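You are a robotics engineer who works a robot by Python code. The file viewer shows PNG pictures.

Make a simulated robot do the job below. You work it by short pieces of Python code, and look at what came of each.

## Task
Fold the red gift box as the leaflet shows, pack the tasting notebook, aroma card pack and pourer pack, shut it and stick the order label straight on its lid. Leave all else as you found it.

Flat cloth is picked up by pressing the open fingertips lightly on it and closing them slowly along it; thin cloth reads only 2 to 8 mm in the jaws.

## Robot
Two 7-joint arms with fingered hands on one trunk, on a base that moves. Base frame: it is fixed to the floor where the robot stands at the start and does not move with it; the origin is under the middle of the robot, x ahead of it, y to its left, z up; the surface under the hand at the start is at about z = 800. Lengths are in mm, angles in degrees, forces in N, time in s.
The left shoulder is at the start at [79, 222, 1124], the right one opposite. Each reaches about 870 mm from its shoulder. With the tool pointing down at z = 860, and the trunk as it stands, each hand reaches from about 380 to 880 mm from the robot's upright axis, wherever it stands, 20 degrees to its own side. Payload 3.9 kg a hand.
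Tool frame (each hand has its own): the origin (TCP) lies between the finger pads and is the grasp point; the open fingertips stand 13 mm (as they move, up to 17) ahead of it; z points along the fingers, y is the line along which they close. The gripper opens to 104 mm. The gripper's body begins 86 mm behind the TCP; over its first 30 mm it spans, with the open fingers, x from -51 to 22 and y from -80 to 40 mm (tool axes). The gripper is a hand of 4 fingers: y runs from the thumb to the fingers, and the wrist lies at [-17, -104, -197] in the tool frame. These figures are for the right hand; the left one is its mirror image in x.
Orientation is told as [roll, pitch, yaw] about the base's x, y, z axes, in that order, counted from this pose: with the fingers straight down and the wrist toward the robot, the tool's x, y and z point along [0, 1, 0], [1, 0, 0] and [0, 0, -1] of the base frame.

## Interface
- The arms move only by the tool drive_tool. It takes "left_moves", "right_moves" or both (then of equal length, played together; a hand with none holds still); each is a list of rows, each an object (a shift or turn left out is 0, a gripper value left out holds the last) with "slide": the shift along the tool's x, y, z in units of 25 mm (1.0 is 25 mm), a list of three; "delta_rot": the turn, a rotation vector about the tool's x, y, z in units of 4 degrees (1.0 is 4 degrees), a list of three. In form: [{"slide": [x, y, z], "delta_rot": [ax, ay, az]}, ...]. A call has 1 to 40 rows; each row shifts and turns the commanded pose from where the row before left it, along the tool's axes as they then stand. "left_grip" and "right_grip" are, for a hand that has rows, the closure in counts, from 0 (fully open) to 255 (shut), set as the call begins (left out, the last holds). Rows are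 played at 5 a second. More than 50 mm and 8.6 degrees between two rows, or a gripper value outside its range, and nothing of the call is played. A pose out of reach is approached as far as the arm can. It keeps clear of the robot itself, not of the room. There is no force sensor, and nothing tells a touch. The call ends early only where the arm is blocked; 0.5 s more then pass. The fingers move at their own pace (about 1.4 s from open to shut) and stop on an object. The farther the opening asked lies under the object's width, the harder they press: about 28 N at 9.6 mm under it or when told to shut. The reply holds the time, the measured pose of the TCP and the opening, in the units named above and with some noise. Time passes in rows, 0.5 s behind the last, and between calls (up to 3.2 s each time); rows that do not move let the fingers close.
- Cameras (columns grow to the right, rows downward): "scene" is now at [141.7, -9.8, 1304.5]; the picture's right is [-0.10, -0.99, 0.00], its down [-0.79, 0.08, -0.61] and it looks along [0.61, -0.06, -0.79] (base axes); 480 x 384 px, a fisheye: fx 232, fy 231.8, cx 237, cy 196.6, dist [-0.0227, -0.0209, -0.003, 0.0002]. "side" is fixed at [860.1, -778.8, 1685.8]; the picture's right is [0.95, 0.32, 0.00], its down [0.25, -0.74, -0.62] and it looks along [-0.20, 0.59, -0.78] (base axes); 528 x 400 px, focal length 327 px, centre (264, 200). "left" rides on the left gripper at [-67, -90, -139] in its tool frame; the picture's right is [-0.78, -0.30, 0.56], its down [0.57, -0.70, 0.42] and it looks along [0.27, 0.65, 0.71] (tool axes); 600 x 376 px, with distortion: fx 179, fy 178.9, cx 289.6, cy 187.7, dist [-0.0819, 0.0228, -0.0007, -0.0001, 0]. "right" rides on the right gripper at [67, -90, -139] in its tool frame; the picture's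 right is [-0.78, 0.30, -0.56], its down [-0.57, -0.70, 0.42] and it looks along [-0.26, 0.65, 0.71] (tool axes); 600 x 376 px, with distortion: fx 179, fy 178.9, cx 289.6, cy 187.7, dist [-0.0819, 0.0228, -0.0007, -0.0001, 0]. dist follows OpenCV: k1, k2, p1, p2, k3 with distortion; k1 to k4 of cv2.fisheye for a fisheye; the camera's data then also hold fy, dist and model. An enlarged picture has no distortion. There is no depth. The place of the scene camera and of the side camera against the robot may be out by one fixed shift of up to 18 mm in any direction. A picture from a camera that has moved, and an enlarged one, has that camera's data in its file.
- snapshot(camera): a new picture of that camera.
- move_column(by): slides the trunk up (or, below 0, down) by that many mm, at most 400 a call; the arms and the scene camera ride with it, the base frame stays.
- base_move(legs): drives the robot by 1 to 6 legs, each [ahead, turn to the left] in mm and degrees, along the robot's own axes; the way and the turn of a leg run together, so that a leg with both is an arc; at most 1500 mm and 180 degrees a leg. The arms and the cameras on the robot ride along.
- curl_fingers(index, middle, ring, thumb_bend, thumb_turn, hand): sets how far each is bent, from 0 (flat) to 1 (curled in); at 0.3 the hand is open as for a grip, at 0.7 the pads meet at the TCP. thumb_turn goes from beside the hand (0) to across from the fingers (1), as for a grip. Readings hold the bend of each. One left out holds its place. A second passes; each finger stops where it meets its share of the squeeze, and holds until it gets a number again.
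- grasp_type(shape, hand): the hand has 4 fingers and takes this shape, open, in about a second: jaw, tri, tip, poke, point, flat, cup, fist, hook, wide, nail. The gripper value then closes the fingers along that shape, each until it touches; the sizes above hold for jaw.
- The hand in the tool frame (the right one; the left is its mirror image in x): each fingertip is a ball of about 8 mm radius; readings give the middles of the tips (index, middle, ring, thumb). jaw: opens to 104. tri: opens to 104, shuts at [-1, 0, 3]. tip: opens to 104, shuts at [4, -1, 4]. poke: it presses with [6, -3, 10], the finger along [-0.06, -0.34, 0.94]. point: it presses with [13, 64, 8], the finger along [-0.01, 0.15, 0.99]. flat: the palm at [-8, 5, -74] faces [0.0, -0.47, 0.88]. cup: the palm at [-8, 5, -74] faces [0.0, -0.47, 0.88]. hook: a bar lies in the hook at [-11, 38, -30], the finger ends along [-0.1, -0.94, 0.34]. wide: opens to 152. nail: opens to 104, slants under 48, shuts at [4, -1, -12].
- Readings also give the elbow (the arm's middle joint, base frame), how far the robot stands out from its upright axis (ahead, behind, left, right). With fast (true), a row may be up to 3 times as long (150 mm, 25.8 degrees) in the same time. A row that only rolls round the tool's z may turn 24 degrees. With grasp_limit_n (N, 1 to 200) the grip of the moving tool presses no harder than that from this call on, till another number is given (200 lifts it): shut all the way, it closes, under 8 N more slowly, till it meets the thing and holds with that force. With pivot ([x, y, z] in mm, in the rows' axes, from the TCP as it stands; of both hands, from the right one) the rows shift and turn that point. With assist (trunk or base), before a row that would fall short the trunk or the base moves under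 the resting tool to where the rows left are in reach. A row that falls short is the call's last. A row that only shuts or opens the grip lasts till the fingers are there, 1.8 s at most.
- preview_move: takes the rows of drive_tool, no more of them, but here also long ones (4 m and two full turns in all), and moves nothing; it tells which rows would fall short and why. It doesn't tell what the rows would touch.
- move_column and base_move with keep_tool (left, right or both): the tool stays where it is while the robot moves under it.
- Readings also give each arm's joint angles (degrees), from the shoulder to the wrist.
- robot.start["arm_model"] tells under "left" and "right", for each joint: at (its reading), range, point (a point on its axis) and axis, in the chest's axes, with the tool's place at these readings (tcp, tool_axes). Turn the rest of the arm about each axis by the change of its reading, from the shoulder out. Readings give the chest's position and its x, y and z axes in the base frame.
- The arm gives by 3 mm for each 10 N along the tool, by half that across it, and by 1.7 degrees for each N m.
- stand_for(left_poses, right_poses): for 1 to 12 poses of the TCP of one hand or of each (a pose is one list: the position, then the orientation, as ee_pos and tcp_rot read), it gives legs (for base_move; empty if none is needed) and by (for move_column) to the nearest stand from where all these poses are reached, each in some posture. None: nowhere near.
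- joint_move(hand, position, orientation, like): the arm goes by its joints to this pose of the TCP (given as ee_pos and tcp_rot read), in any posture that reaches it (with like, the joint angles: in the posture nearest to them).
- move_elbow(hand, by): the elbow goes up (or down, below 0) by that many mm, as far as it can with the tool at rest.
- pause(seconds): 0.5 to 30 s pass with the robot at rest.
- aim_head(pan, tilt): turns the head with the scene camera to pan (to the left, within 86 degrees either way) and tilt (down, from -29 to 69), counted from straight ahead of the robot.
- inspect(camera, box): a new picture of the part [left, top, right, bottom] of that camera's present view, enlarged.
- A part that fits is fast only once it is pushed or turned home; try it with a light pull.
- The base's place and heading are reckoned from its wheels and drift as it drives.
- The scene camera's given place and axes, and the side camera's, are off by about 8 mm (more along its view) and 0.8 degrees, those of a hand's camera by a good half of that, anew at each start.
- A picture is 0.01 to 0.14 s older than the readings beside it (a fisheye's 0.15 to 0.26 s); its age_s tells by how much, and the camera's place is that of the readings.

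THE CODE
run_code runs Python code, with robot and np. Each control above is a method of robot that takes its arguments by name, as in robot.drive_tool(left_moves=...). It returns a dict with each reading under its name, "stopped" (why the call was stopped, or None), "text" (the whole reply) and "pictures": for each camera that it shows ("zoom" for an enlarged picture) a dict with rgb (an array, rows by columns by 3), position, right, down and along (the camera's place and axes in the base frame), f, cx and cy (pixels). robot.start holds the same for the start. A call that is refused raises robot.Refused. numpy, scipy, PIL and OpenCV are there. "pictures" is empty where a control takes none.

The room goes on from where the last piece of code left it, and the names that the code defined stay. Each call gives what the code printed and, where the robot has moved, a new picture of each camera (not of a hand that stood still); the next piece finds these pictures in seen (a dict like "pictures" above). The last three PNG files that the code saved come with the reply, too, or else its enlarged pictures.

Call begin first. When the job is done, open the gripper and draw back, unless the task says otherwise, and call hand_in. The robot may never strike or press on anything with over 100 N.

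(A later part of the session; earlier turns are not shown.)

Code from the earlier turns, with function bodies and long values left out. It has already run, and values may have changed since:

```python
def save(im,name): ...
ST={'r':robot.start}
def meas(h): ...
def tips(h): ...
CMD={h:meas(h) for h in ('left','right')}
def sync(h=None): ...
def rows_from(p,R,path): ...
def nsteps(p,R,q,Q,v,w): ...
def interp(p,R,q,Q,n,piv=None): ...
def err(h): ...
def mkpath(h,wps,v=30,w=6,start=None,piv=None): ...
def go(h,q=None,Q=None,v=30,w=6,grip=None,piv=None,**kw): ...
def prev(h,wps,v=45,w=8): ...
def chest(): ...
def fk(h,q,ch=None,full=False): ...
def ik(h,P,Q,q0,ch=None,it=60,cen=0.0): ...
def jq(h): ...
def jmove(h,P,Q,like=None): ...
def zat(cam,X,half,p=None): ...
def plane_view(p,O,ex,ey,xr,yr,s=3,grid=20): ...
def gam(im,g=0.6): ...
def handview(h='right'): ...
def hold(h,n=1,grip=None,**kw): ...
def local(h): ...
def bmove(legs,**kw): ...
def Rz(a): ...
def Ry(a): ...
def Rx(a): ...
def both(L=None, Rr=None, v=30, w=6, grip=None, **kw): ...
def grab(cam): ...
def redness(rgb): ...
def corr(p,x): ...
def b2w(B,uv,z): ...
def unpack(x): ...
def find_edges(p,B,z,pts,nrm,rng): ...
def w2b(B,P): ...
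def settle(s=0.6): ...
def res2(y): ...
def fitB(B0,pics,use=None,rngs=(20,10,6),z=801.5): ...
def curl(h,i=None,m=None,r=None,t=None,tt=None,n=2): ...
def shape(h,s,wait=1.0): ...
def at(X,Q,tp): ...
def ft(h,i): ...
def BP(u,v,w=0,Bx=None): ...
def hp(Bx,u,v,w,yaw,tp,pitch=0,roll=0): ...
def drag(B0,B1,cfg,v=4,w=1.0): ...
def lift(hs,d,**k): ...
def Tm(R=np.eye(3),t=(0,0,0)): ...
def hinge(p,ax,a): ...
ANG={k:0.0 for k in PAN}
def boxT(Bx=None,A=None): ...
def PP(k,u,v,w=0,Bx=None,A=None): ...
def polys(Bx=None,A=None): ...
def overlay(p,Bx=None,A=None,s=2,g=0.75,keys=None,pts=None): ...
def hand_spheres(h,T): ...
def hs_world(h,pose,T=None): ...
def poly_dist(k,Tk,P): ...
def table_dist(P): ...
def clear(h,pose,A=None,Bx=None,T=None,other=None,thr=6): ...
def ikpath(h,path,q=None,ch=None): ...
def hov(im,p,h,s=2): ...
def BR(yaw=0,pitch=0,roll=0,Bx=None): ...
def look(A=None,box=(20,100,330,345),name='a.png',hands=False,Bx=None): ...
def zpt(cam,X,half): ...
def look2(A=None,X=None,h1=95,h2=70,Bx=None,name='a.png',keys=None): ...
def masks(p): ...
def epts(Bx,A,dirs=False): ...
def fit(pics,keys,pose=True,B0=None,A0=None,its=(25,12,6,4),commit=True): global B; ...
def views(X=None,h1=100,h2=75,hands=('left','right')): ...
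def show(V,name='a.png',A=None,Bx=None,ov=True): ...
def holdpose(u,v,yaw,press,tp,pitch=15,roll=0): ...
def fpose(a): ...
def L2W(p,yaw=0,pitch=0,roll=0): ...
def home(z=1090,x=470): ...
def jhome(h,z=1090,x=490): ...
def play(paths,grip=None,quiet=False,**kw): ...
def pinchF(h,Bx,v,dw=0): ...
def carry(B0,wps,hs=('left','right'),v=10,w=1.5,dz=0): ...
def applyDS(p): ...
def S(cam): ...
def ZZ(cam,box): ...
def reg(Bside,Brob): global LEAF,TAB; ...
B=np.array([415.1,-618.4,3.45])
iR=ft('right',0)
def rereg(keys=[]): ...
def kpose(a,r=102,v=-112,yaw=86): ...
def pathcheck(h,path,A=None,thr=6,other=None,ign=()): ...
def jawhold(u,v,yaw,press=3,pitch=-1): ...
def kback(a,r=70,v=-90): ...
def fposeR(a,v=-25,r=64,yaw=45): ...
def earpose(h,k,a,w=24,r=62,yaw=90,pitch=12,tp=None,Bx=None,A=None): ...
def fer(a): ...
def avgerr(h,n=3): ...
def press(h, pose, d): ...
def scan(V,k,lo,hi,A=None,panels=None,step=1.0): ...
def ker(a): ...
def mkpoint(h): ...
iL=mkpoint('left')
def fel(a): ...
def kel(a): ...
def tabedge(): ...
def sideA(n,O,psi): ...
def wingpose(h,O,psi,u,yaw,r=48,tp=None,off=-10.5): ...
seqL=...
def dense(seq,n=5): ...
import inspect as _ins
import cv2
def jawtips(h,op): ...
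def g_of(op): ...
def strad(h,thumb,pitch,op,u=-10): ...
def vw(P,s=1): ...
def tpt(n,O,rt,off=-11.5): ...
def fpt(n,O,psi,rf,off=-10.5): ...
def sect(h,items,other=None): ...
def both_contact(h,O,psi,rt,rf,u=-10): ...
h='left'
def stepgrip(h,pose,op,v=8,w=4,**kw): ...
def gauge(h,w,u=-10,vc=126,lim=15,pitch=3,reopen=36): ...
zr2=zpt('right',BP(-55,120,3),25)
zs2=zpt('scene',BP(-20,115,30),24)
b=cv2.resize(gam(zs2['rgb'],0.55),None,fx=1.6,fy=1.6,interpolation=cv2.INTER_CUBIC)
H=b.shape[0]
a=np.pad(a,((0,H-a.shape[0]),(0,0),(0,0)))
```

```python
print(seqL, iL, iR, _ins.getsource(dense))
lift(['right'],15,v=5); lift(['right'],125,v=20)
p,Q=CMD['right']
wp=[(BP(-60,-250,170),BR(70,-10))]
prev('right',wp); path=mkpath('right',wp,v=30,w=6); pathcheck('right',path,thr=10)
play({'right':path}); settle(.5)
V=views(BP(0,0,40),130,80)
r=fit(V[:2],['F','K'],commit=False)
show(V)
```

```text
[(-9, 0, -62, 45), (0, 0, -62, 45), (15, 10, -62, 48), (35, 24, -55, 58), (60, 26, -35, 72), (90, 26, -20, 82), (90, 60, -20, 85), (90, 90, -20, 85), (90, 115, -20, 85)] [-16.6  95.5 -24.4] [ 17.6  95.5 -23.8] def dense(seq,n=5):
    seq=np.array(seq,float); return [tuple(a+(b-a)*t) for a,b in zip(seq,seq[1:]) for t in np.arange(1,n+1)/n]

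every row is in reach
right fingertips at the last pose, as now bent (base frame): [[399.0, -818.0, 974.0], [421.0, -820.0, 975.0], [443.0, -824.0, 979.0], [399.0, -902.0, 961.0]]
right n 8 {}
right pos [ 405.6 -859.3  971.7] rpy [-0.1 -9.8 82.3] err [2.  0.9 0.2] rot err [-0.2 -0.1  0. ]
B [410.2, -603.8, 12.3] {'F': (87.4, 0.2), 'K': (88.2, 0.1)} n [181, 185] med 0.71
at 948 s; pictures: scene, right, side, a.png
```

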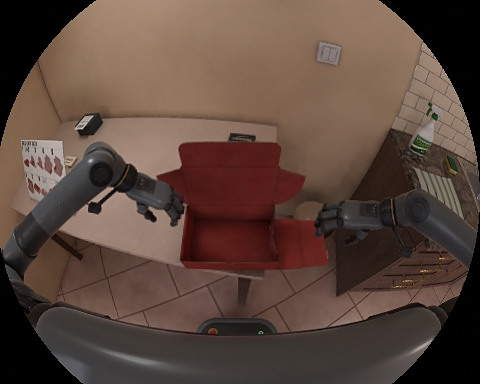

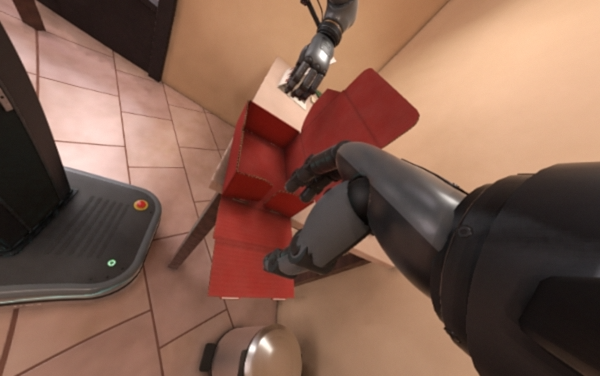

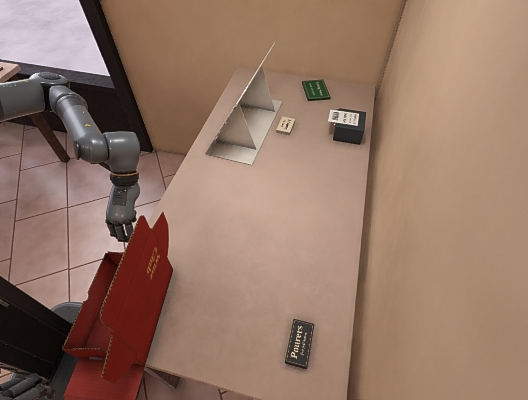

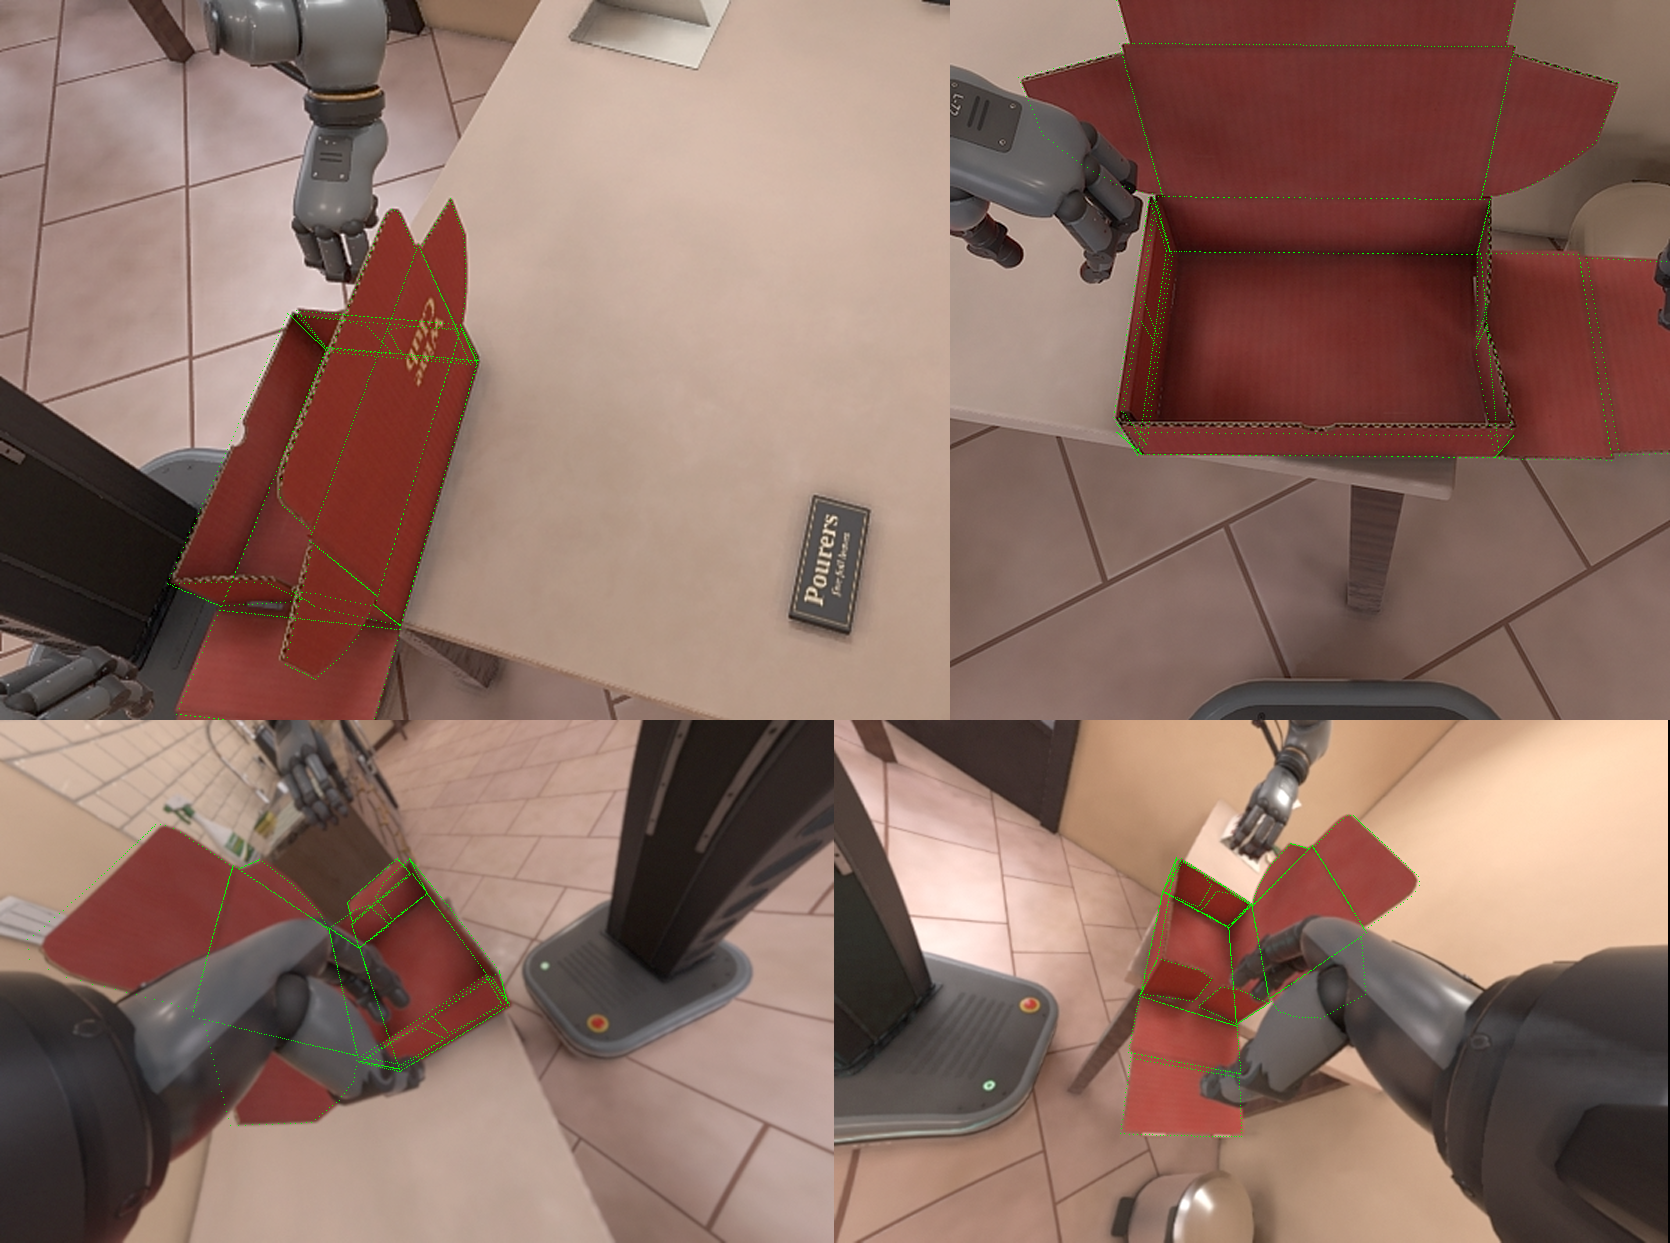

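```python
B[:]=[410.0,-603.7,12.3]; ANG.update(F=87.5,K=88)
iR=mkpoint('right'); print(iR)
seqR=[(-9,0,-25,62),(0,0,-25,62),(15,10,-25,62),(35,24,-25,66),(60,26,-22,74),(90,26,-20,82),(90,60,-20,85),(90,90,-20,85),(90,115,-20,85)]
WR_=np.array([-17,-104,-197.])
for s in seqR:
    p,Q=wingpose('right',*s,tp=iR); print(s,p,'wrist',p+Q@WR_,'cam',p+Q@[72,-103,-153])
print(ST['r']['right_elbow'], [k for k in ST['r'] if not k.startswith(('left','right'))])
p,Q=wingpose('right',*seqR[0],tp=iR)
out=Rz(B[2])@np.array([-35,-60,0.])
appR=[(p+out+[0,0,130],Q),(p+out,Q),(p,Q)]
prev('right',appR+[wingpose('right',*s,tp=iR) for s in seqR[1:]])
path=mkpath('right',appR,v=25); pathcheck('right',path,thr=15)
prev('left',[(BP(-8,43,150),BR(-85,-1)),jawhold(-8,43,-85)])
```

```text
right point [0.3, 1.0, 1.0, 0.99, 0.86] [[13.3, 61.3, 0.0], [-10.8, -6.4, -56.3], [-29.8, -9.9, -62.3], [19.0, 30.5, -27.4]]
right [0.0, 0.9, 1.0, 0.99, 0.86] [[15.5, 94.6, -23.6], [-11.7, -12.9, -37.5], [-29.8, -9.9, -62.3], [19.0, 30.5, -27.4]]
right [0.0, 0.99, 1.0, 0.99, 0.86] [[17.0, 94.7, -24.8], [-10.5, -7.7, -54.8], [-29.8, -9.9, -62.3], [19.0, 30.5, -27.4]]
[ 17.   94.7 -24.8]
(-9, 0, -25, 62) [ 439.9 -932.8  697.6] wrist [  403.6 -1124.6   806.2] cam [  324.6 -1076.7   769.9]
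(0, 0, -25, 62) [ 440.6 -936.   718.6] wrist [  404.3 -1127.9   827.2] cam [  325.3 -1079.9   790.8]
(15, 10, -25, 62) [ 439.4 -934.6  764.5] wrist [  403.9 -1123.8   877.8] cam [  324.7 -1076.7   840.8]
(35, 24, -25, 66) [ 437.9 -909.8  819.6] wrist [  416.4 -1097.3   939.1] cam [  333.9 -1057.    901.4]
(60, 26, -22, 74) [ 440.5 -862.9  857.9] wrist [  445.5 -1048.4   982.3] cam [  358.1 -1021.    944. ]
(90, 26, -20, 82) [ 438.7 -806.1  888.1] wrist [ 467.  -955.  1052.2] cam [ 377.3 -949.6 1009.9]
(90, 60, -20, 85) [ 438.8 -789.2  899.4] wrist [ 467.9 -883.  1100.1] cam [ 379.7 -894.9 1056.1]
(90, 90, -20, 85) [ 436.3 -778.8  899.9] wrist [ 458.9 -821.2 1118.1] cam [ 372.  -843.7 1075.5]
(90, 115, -20, 85) [ 435.8 -775.5  897.5] wrist [ 452.6 -772.7 1120.3] cam [ 366.8 -803.6 1081. ]
[143.0, -1201.4, 1275.9] ['stopped', 'text', 't', 'trunk travel left (down, up)', 'robot x, y, heading', 'stands out', 'chest position', 'chest axes', 'head pan, tilt', 'pictures']
every row is in reach
right fingertips at the last pose, as now bent (base frame): [[408.0, -684.0, 874.0], [445.0, -757.0, 950.0], [464.0, -753.0, 957.0], [413.0, -740.0, 907.0]]
right n 18 {'IR:index2': (10.0, 16), 'IR:index1': (3.0, 17)}
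every row is in reach
left fingertips at the last pose, as now bent (base frame): [[394.0, -591.0, 808.0], [412.0, -584.0, 808.0], [433.0, -579.0, 812.0], [386.0, -538.0, 808.0]]
at 954 s; pictures: scene, right, side
```

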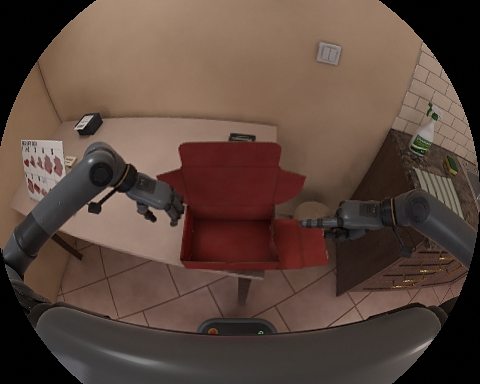

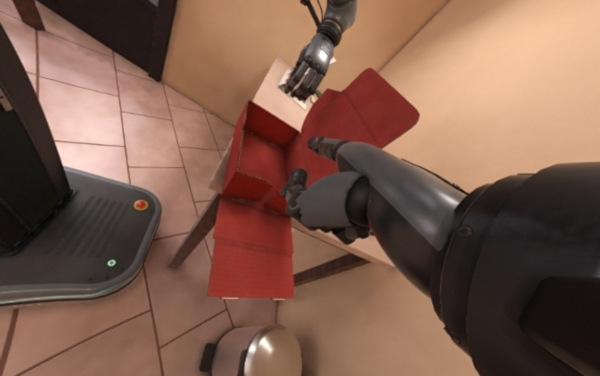

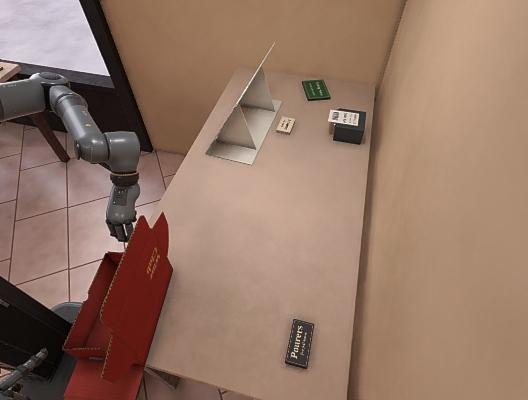

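```python
hold('left',2,grip=85,grasp_limit_n=200)
wp=[(BP(-8,43,140),BR(-85,-1)),(BP(-8,43,30),BR(-85,-1))]
path=mkpath('left',wp,v=20); pathcheck('left',path,thr=10,other=hs_world('right',CMD['right']))
play({'left':path})
press('left',jawhold(-8,43,-85,press=0),7.5)
seqR[0]=(-12,0,-25,62)
p,Q=wingpose('right',*seqR[0],tp=iR)
out=Rz(B[2])@np.array([-85,-25,0.])
appR=[(p+out+[0,0,150],Q),(p+out,Q),(p,Q)]
prev('right',appR); path=mkpath('right',appR,v=25); res=pathcheck('right',path,thr=15)
if all(v[0]>4 for v in res.values()):
    play({'right':path}); settle(.5)
V=views(BP(0,-130,20),130,90); show(V)
```

```text
left n 13 {}
left pos [ 393.7 -564.1  832.8] rpy [ -0.1  -0.8 -72.8] err [ 0.7 -0.7  1.3] rot err [ 0.2  0.2 -0.1]
press left air [ 0.5 -1.   2.2] give [ 1.4 -0.1  8.1] tips z [811.5 811.1 816.4 812.9]
every row is in reach
right fingertips at the last pose, as now bent (base frame): [[442.0, -863.0, 762.0], [441.0, -970.0, 733.0], [458.0, -980.0, 737.0], [425.0, -916.0, 729.0]]
right n 18 {'IR:index2': (14.0, 15), 'IR:index1': (9.0, 17)}
right pos [ 438.9 -932.1  690.2] rpy [ -0.1 -33.1  74.4] err [-0.6 -1.1 -0.6] rot err [ 0.1 -0.1  0. ]
at 969 s; pictures: scene, right, left, side, a.png
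```

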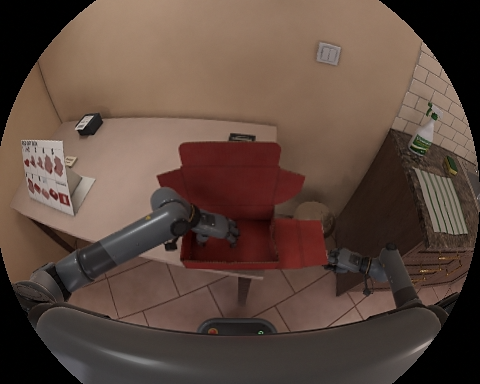

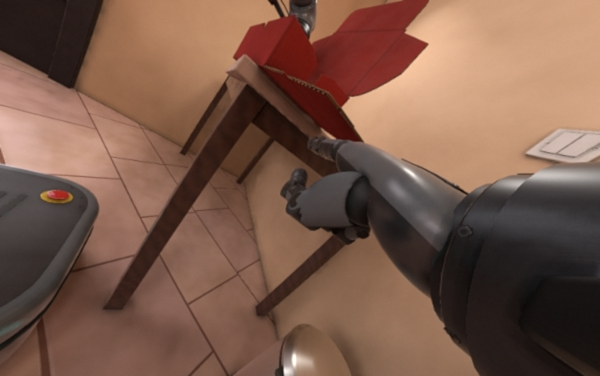

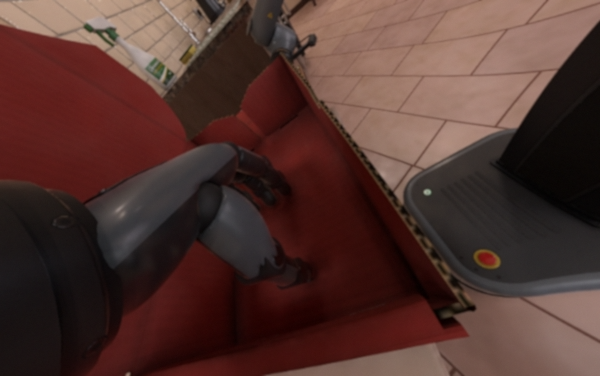

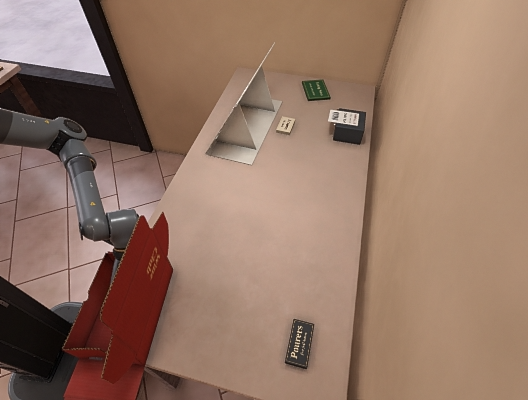

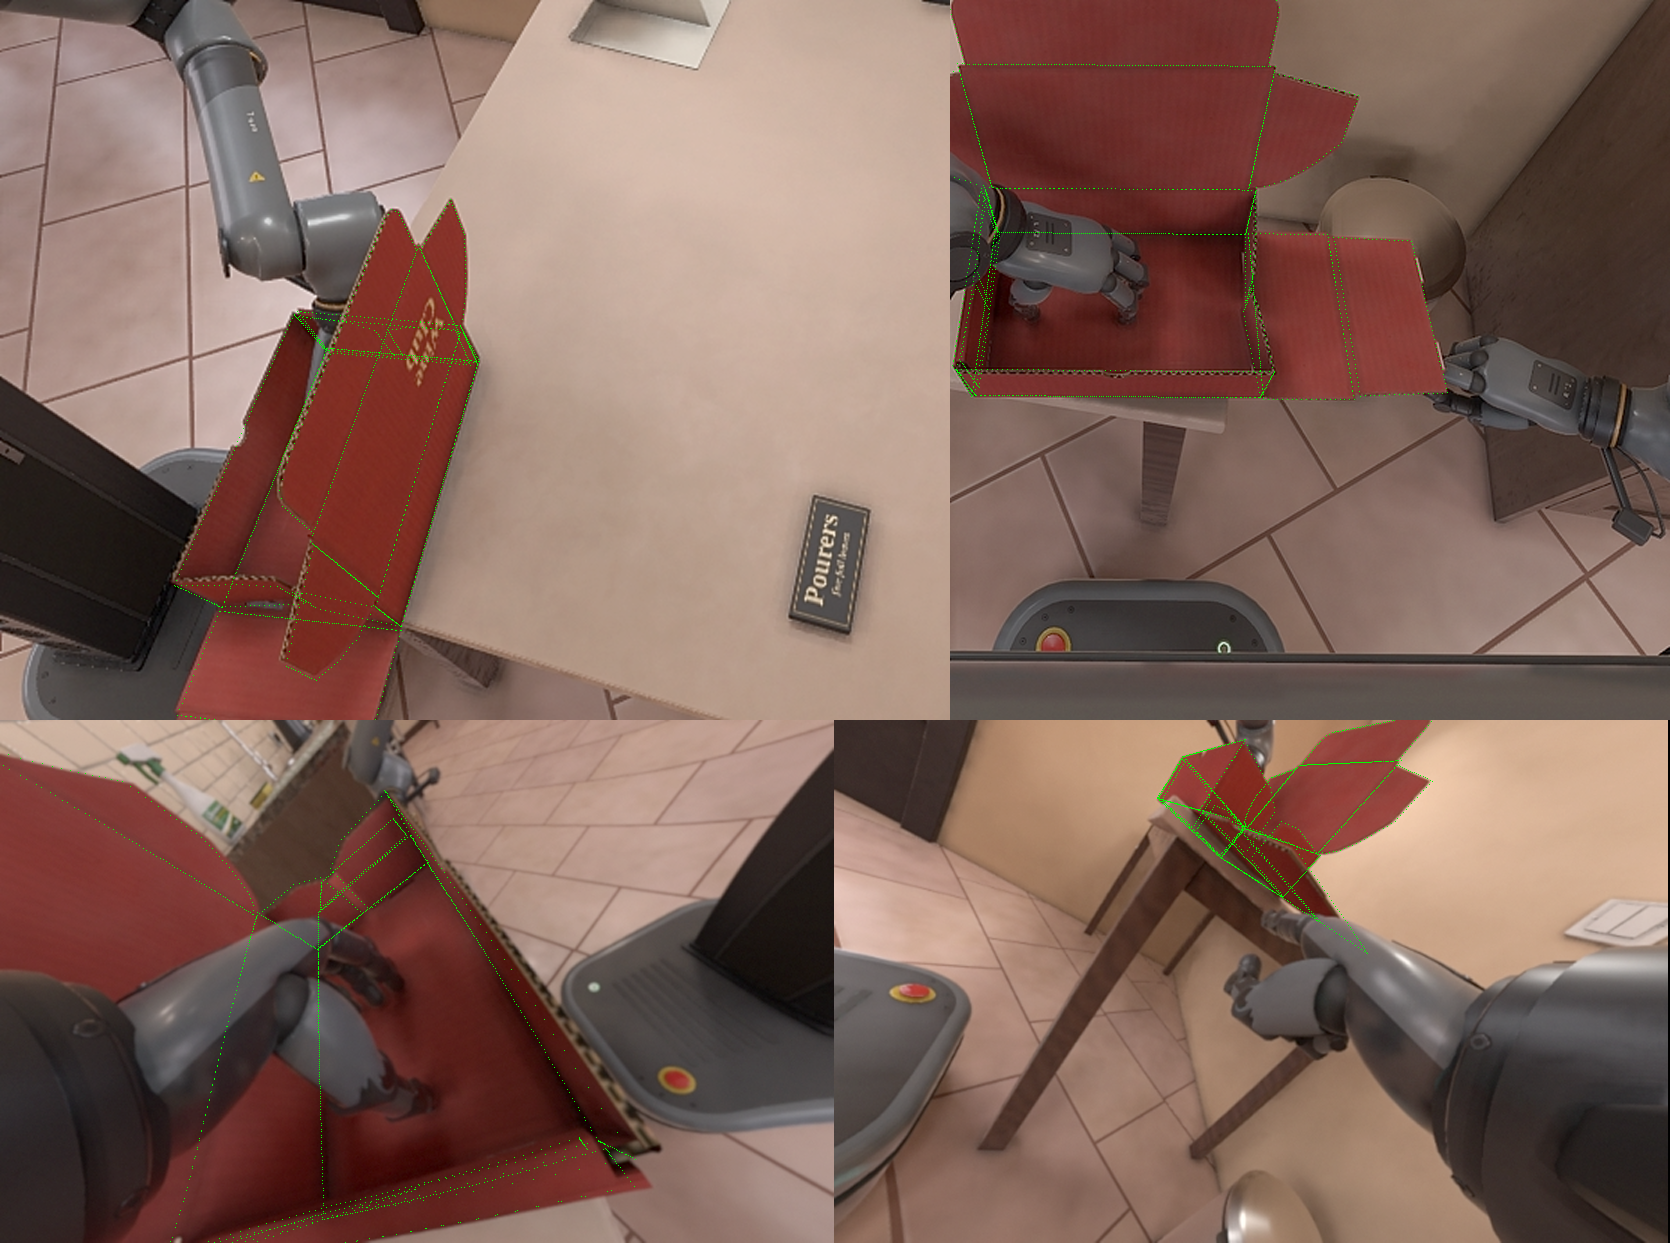

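```python
h='right'
ds=dense(seqR[:6],5); path=mkpath(h,[wingpose(h,*s,tp=iR) for s in ds],v=14,w=4)
pathcheck(h,path,ign=('IR','SR','OR'),other=hs_world('left',CMD['left']))
play({h:path}); settle(.5)
V=views(BP(0,-110,60),130,90); A=dict(ANG); A.update(sideA('R',88,28)); show(V,A=A)
```

```text
right n 25 {}
right pos [ 438.9 -807.8  887.9] rpy [  0.1 -14.8  94.3] err [ 0.2 -1.7 -0.2] rot err [0.1 0.1 0. ]
at 975 s; pictures: scene, right, side, a.png
```

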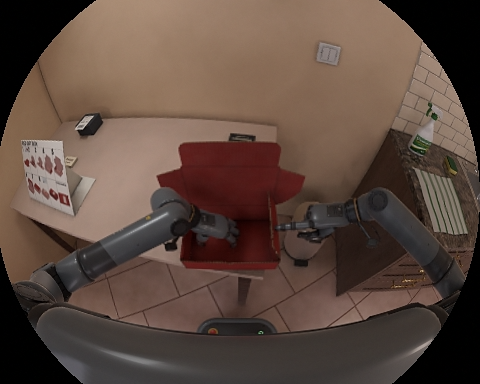

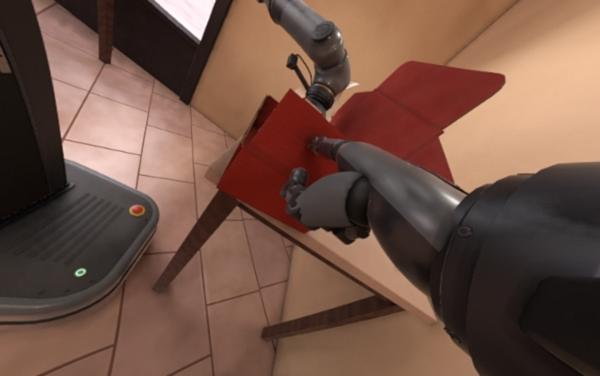

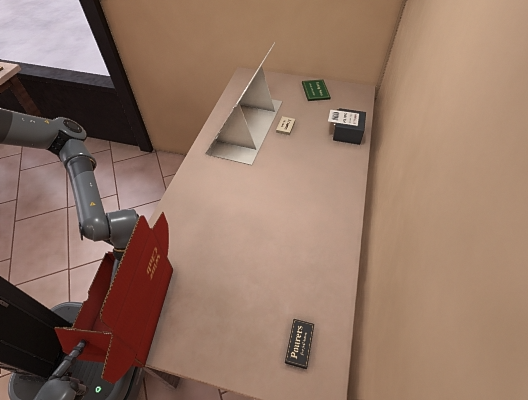

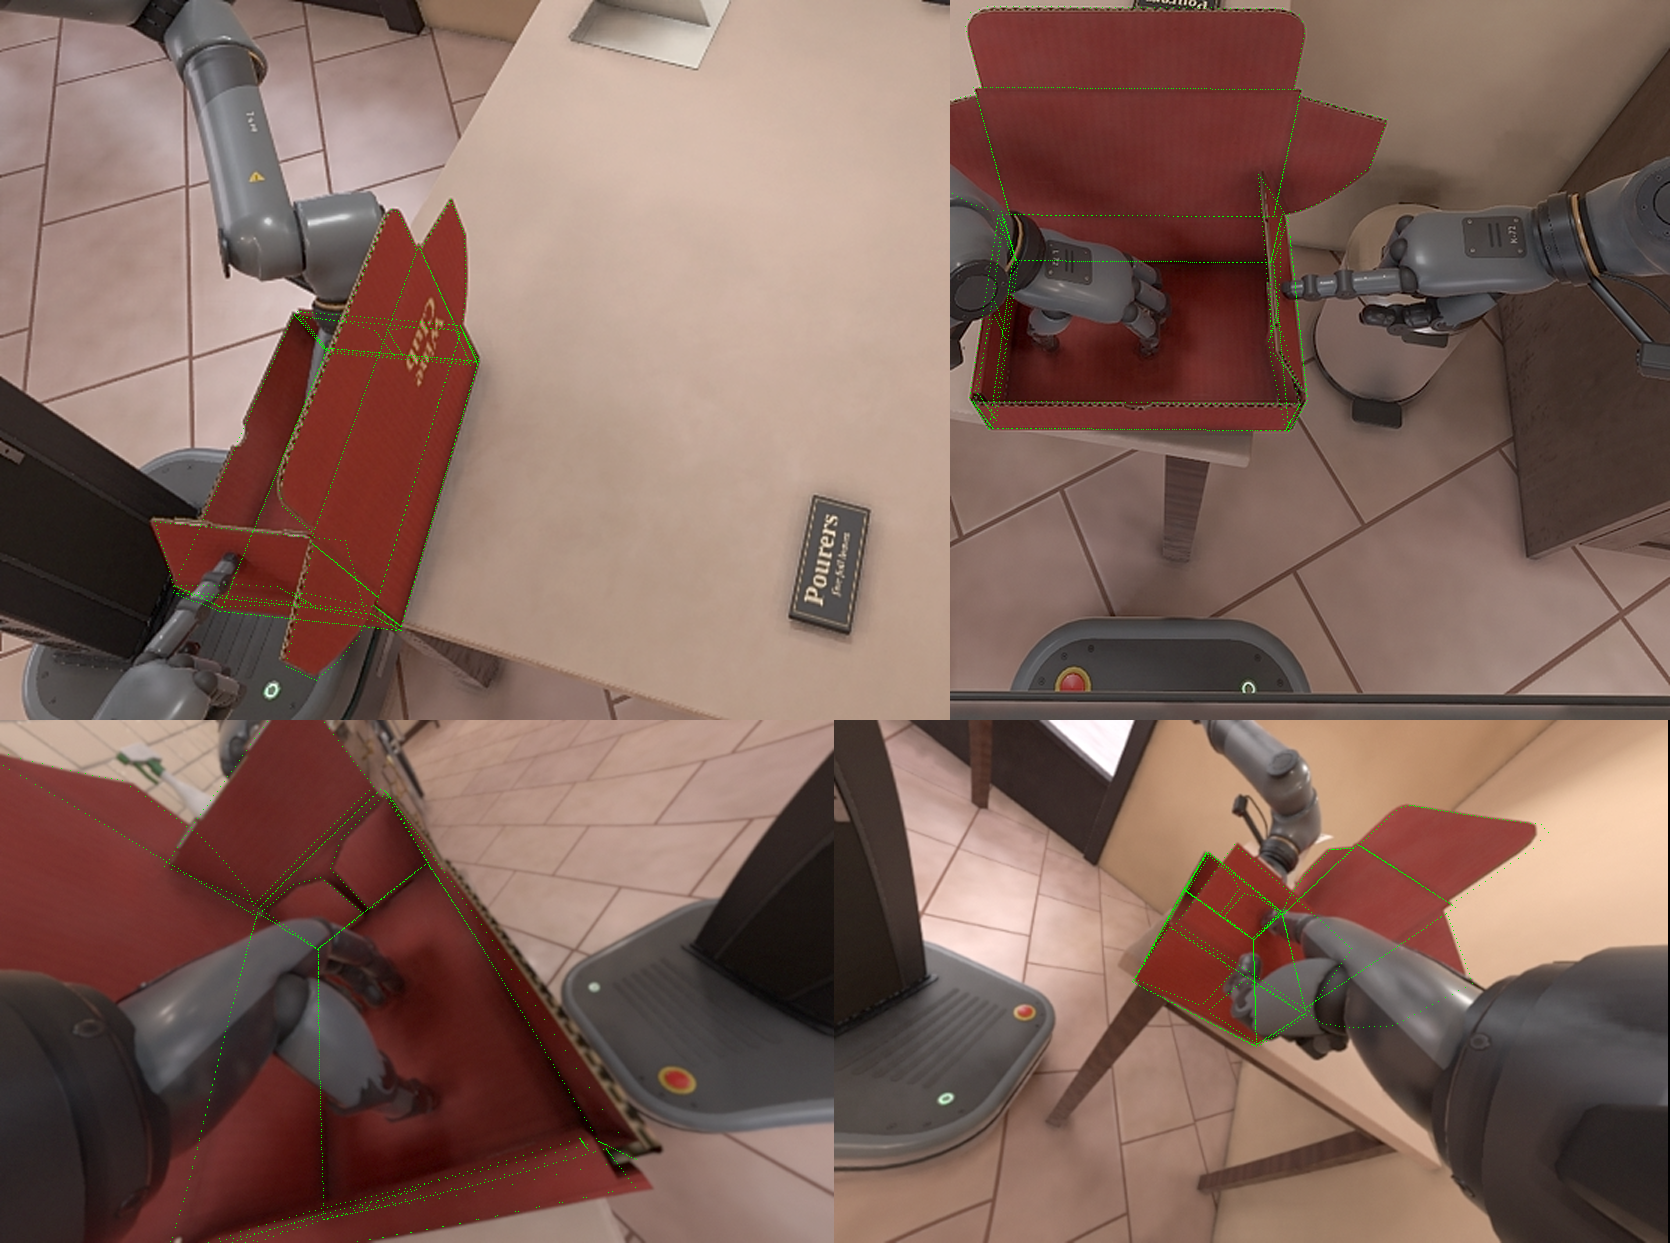

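```python
ds=dense(seqR[5:],6); path=mkpath(h,[wingpose(h,*s,tp=iR) for s in ds],v=10,w=4)
pathcheck(h,path,ign=('IR','SR','OR'),other=hs_world('left',CMD['left']))
play({h:path}); settle(.5)
V=views(BP(0,-110,60),130,90); A=dict(ANG); A.update(sideA('R',88,112)); show(V,A=A)
```

```text
right n 18 {}
right pos [ 436.  -775.5  897.1] rpy [-0.2 27.4 97. ] err [ 0.2  0.  -0.4] rot err [ 0.6 -0.1 -0.2]
at 980 s; pictures: scene, right, side, a.png
```

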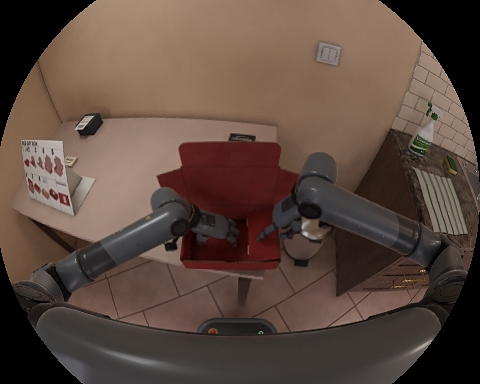

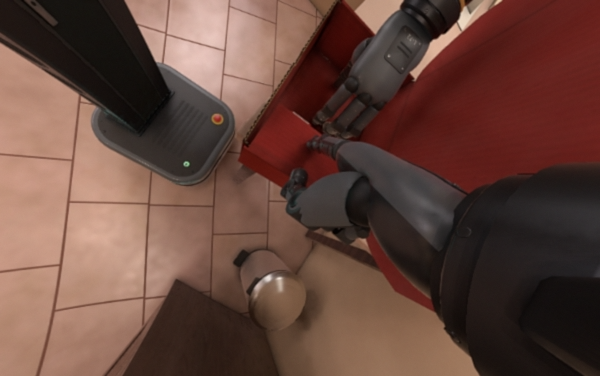

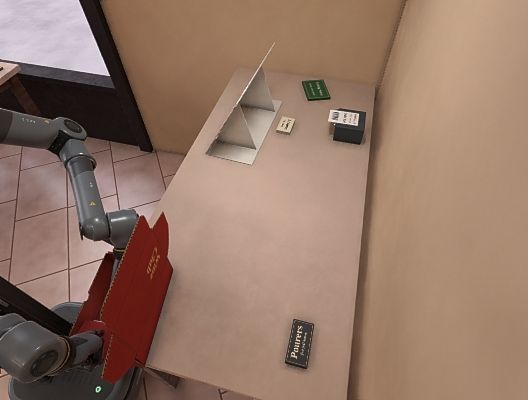

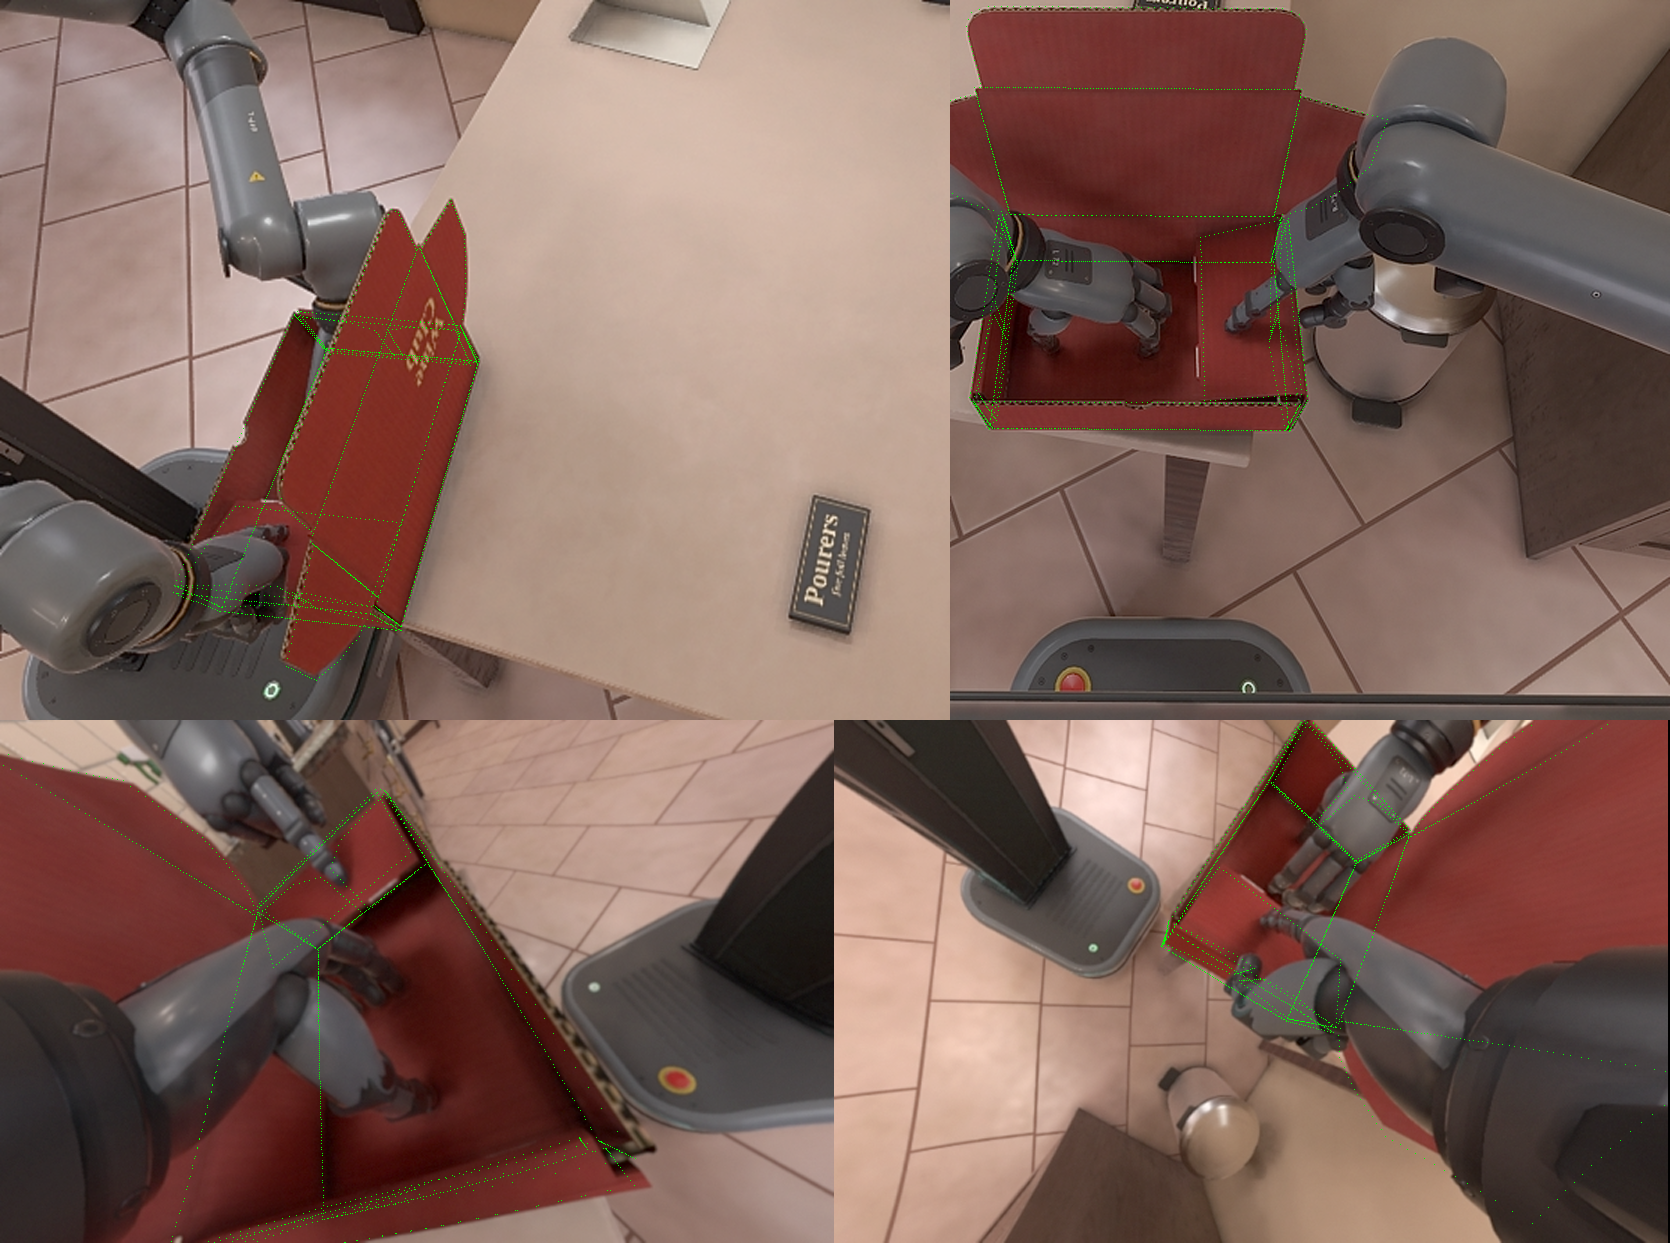

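```python
wps=[wingpose(h,O,p,-20,85,tp=iR) for O,p in [(90,100),(88,88),(75,80),(60,74),(48,66)]]
p0,_=strad(h,(245,80),-50,104)
wps+=[(wps[-1][0]+Rz(B[2])@np.array([0,-20,25.]),None),p0]
prev(h,wps+[strad(h,tpt('R',62,62),-50,104)[0],strad(h,tpt('R',87,62),-45,104)[0],strad(h,(143,44),4,15)[0],(BP(-10,-124,17),BR(90,3))])
play({h:mkpath(h,wps[:5],v=15,w=4)}); play({h:mkpath(h,wps[5:],v=30,w=6)})
shape(h,'jaw'); hold(h,2,grip=0)
ANG.update(sideA('R',64,66))
V=views(BP(0,-130,60),130,100); show(V)
```

```text
every row is in reach
right fingertips at the last pose, as now bent (base frame): [[392.0, -639.0, 835.0], [439.0, -730.0, 874.0], [458.0, -728.0, 880.0], [402.0, -701.0, 843.0]]
right pos [ 456.6 -862.7  865.5] rpy [ -0.2 -15.8  97.4] err [ 1.2 -2.  -0.7] rot err [ 0.1 -0.2  0. ]
right pos [ 443.7 -808.6  927.7] rpy [  0.  -50.1 102. ] err [-0.7 -0.3 -0.4] rot err [ 0.1  0.  -0.3]
right jaw [0.3, 0.3, 0.3, 0.3, 0.97] [[12.2, 59.4, 2.6], [-10.8, 60.2, 3.7], [-35.2, 59.8, 0.4], [0.0, -60.0, 0.8]]
at 988 s; pictures: scene, right, side, a.png
```

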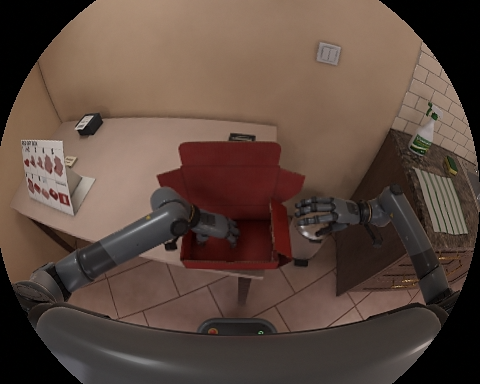

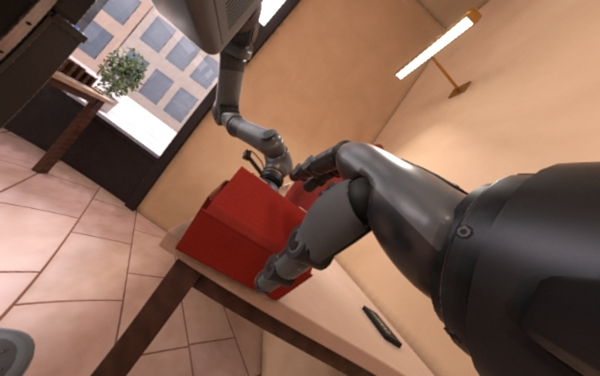

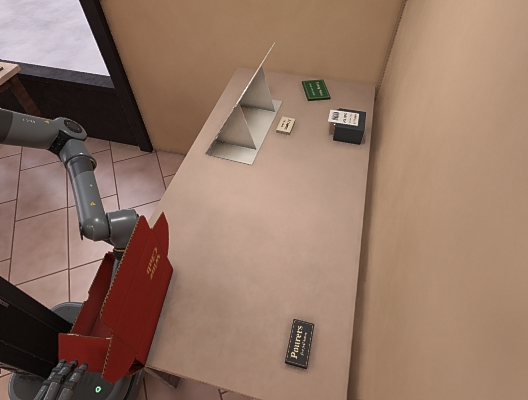

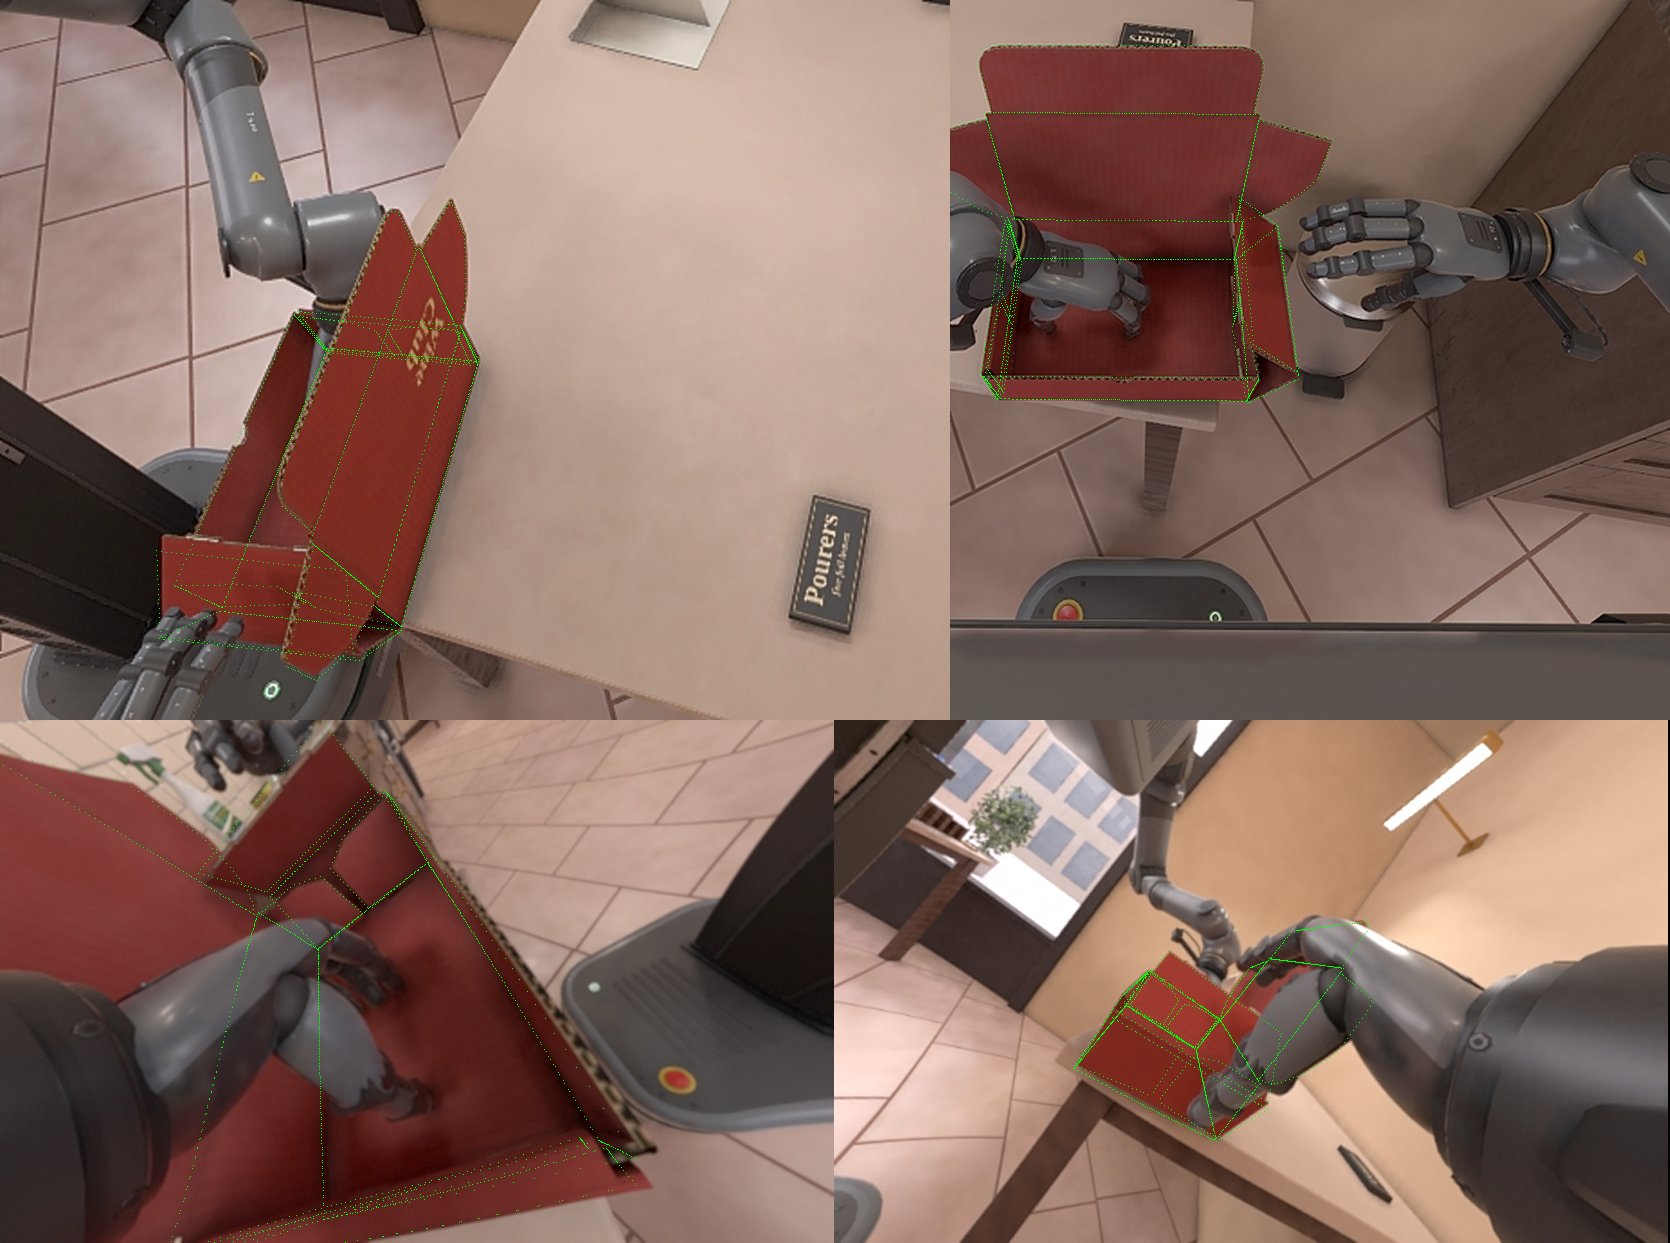

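```python
wps=[strad(h,(195,74),-50,104)[0],strad(h,tpt('R',62,62),-50,104)[0]]
path=mkpath(h,wps,v=15,w=4); pathcheck(h,path,other=hs_world('left',CMD['left']))
play({h:path})
wps=[strad(h,tpt('R',78,62),-48,104)[0],strad(h,tpt('R',87,62),-45,104)[0]]
play({h:mkpath(h,wps,v=6,w=4)})
for op in (90,76,62):
    stepgrip(h,strad(h,(144.5,62),-44,op)[0],op)
for psi,rt,rf in [(90,60,48),(110,58,48),(130,54,48)]:
    (pose,T),op=both_contact(h,88,psi,rt,rf); stepgrip(h,pose,op)
V=views(BP(0,-110,60),130,100); A=dict(ANG); A.update(sideA('R',89,130)); show(V,A=A)
```

```text
right n 7 {'OR:thumb2': (3.0, 6)}
right pos [ 428.9 -736.3  897.6] rpy [  0.  -50.2 102.2] err [ 0.7 -2.   0.2] rot err [ 0.2  0.  -0.1]
right pos [ 421.2 -708.6  905.8] rpy [ -0.2 -45.2 102.3] err [-1.  -2.1 -0.1] rot err [ 0.2 -0.1 -0.1]
op 90 read None thumb [147.7  60.2] fing [ 68.7 135.6] err [ 1.3 -1.6  0.8]
op 76 read None thumb [133.7  72.9] fing [ 92.8 113.1] err [ 1.9 -5.6 -2.2]
op 62 read None thumb [138.9  65.9] fing [ 93.7 111.1] err [-0.  -1.3  0. ]
88 90 thumb [143.6  59.6] fing [81.1 97.5] pitch -31 op 57
op 57 read None thumb [144.3  57.1] fing [81.5 96.1] err [ 0.4 -1.  -0.8]
88 110 thumb [143.5  57.6] fing [79.1 79.7] pitch -19 op 52
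op 52 read None thumb [142.5  55.6] fing [79.6 77.8] err [ 0.5 -0.3 -1. ]
88 130 thumb [143.4  53.6] fing [83.2 62.4] pitch -8 op 44
op 44 read None thumb [143.1  51.2] fing [82.9 60.4] err [-0.9 -0.6 -1.5]
at 1005 s; pictures: scene, right, side, a.png
```

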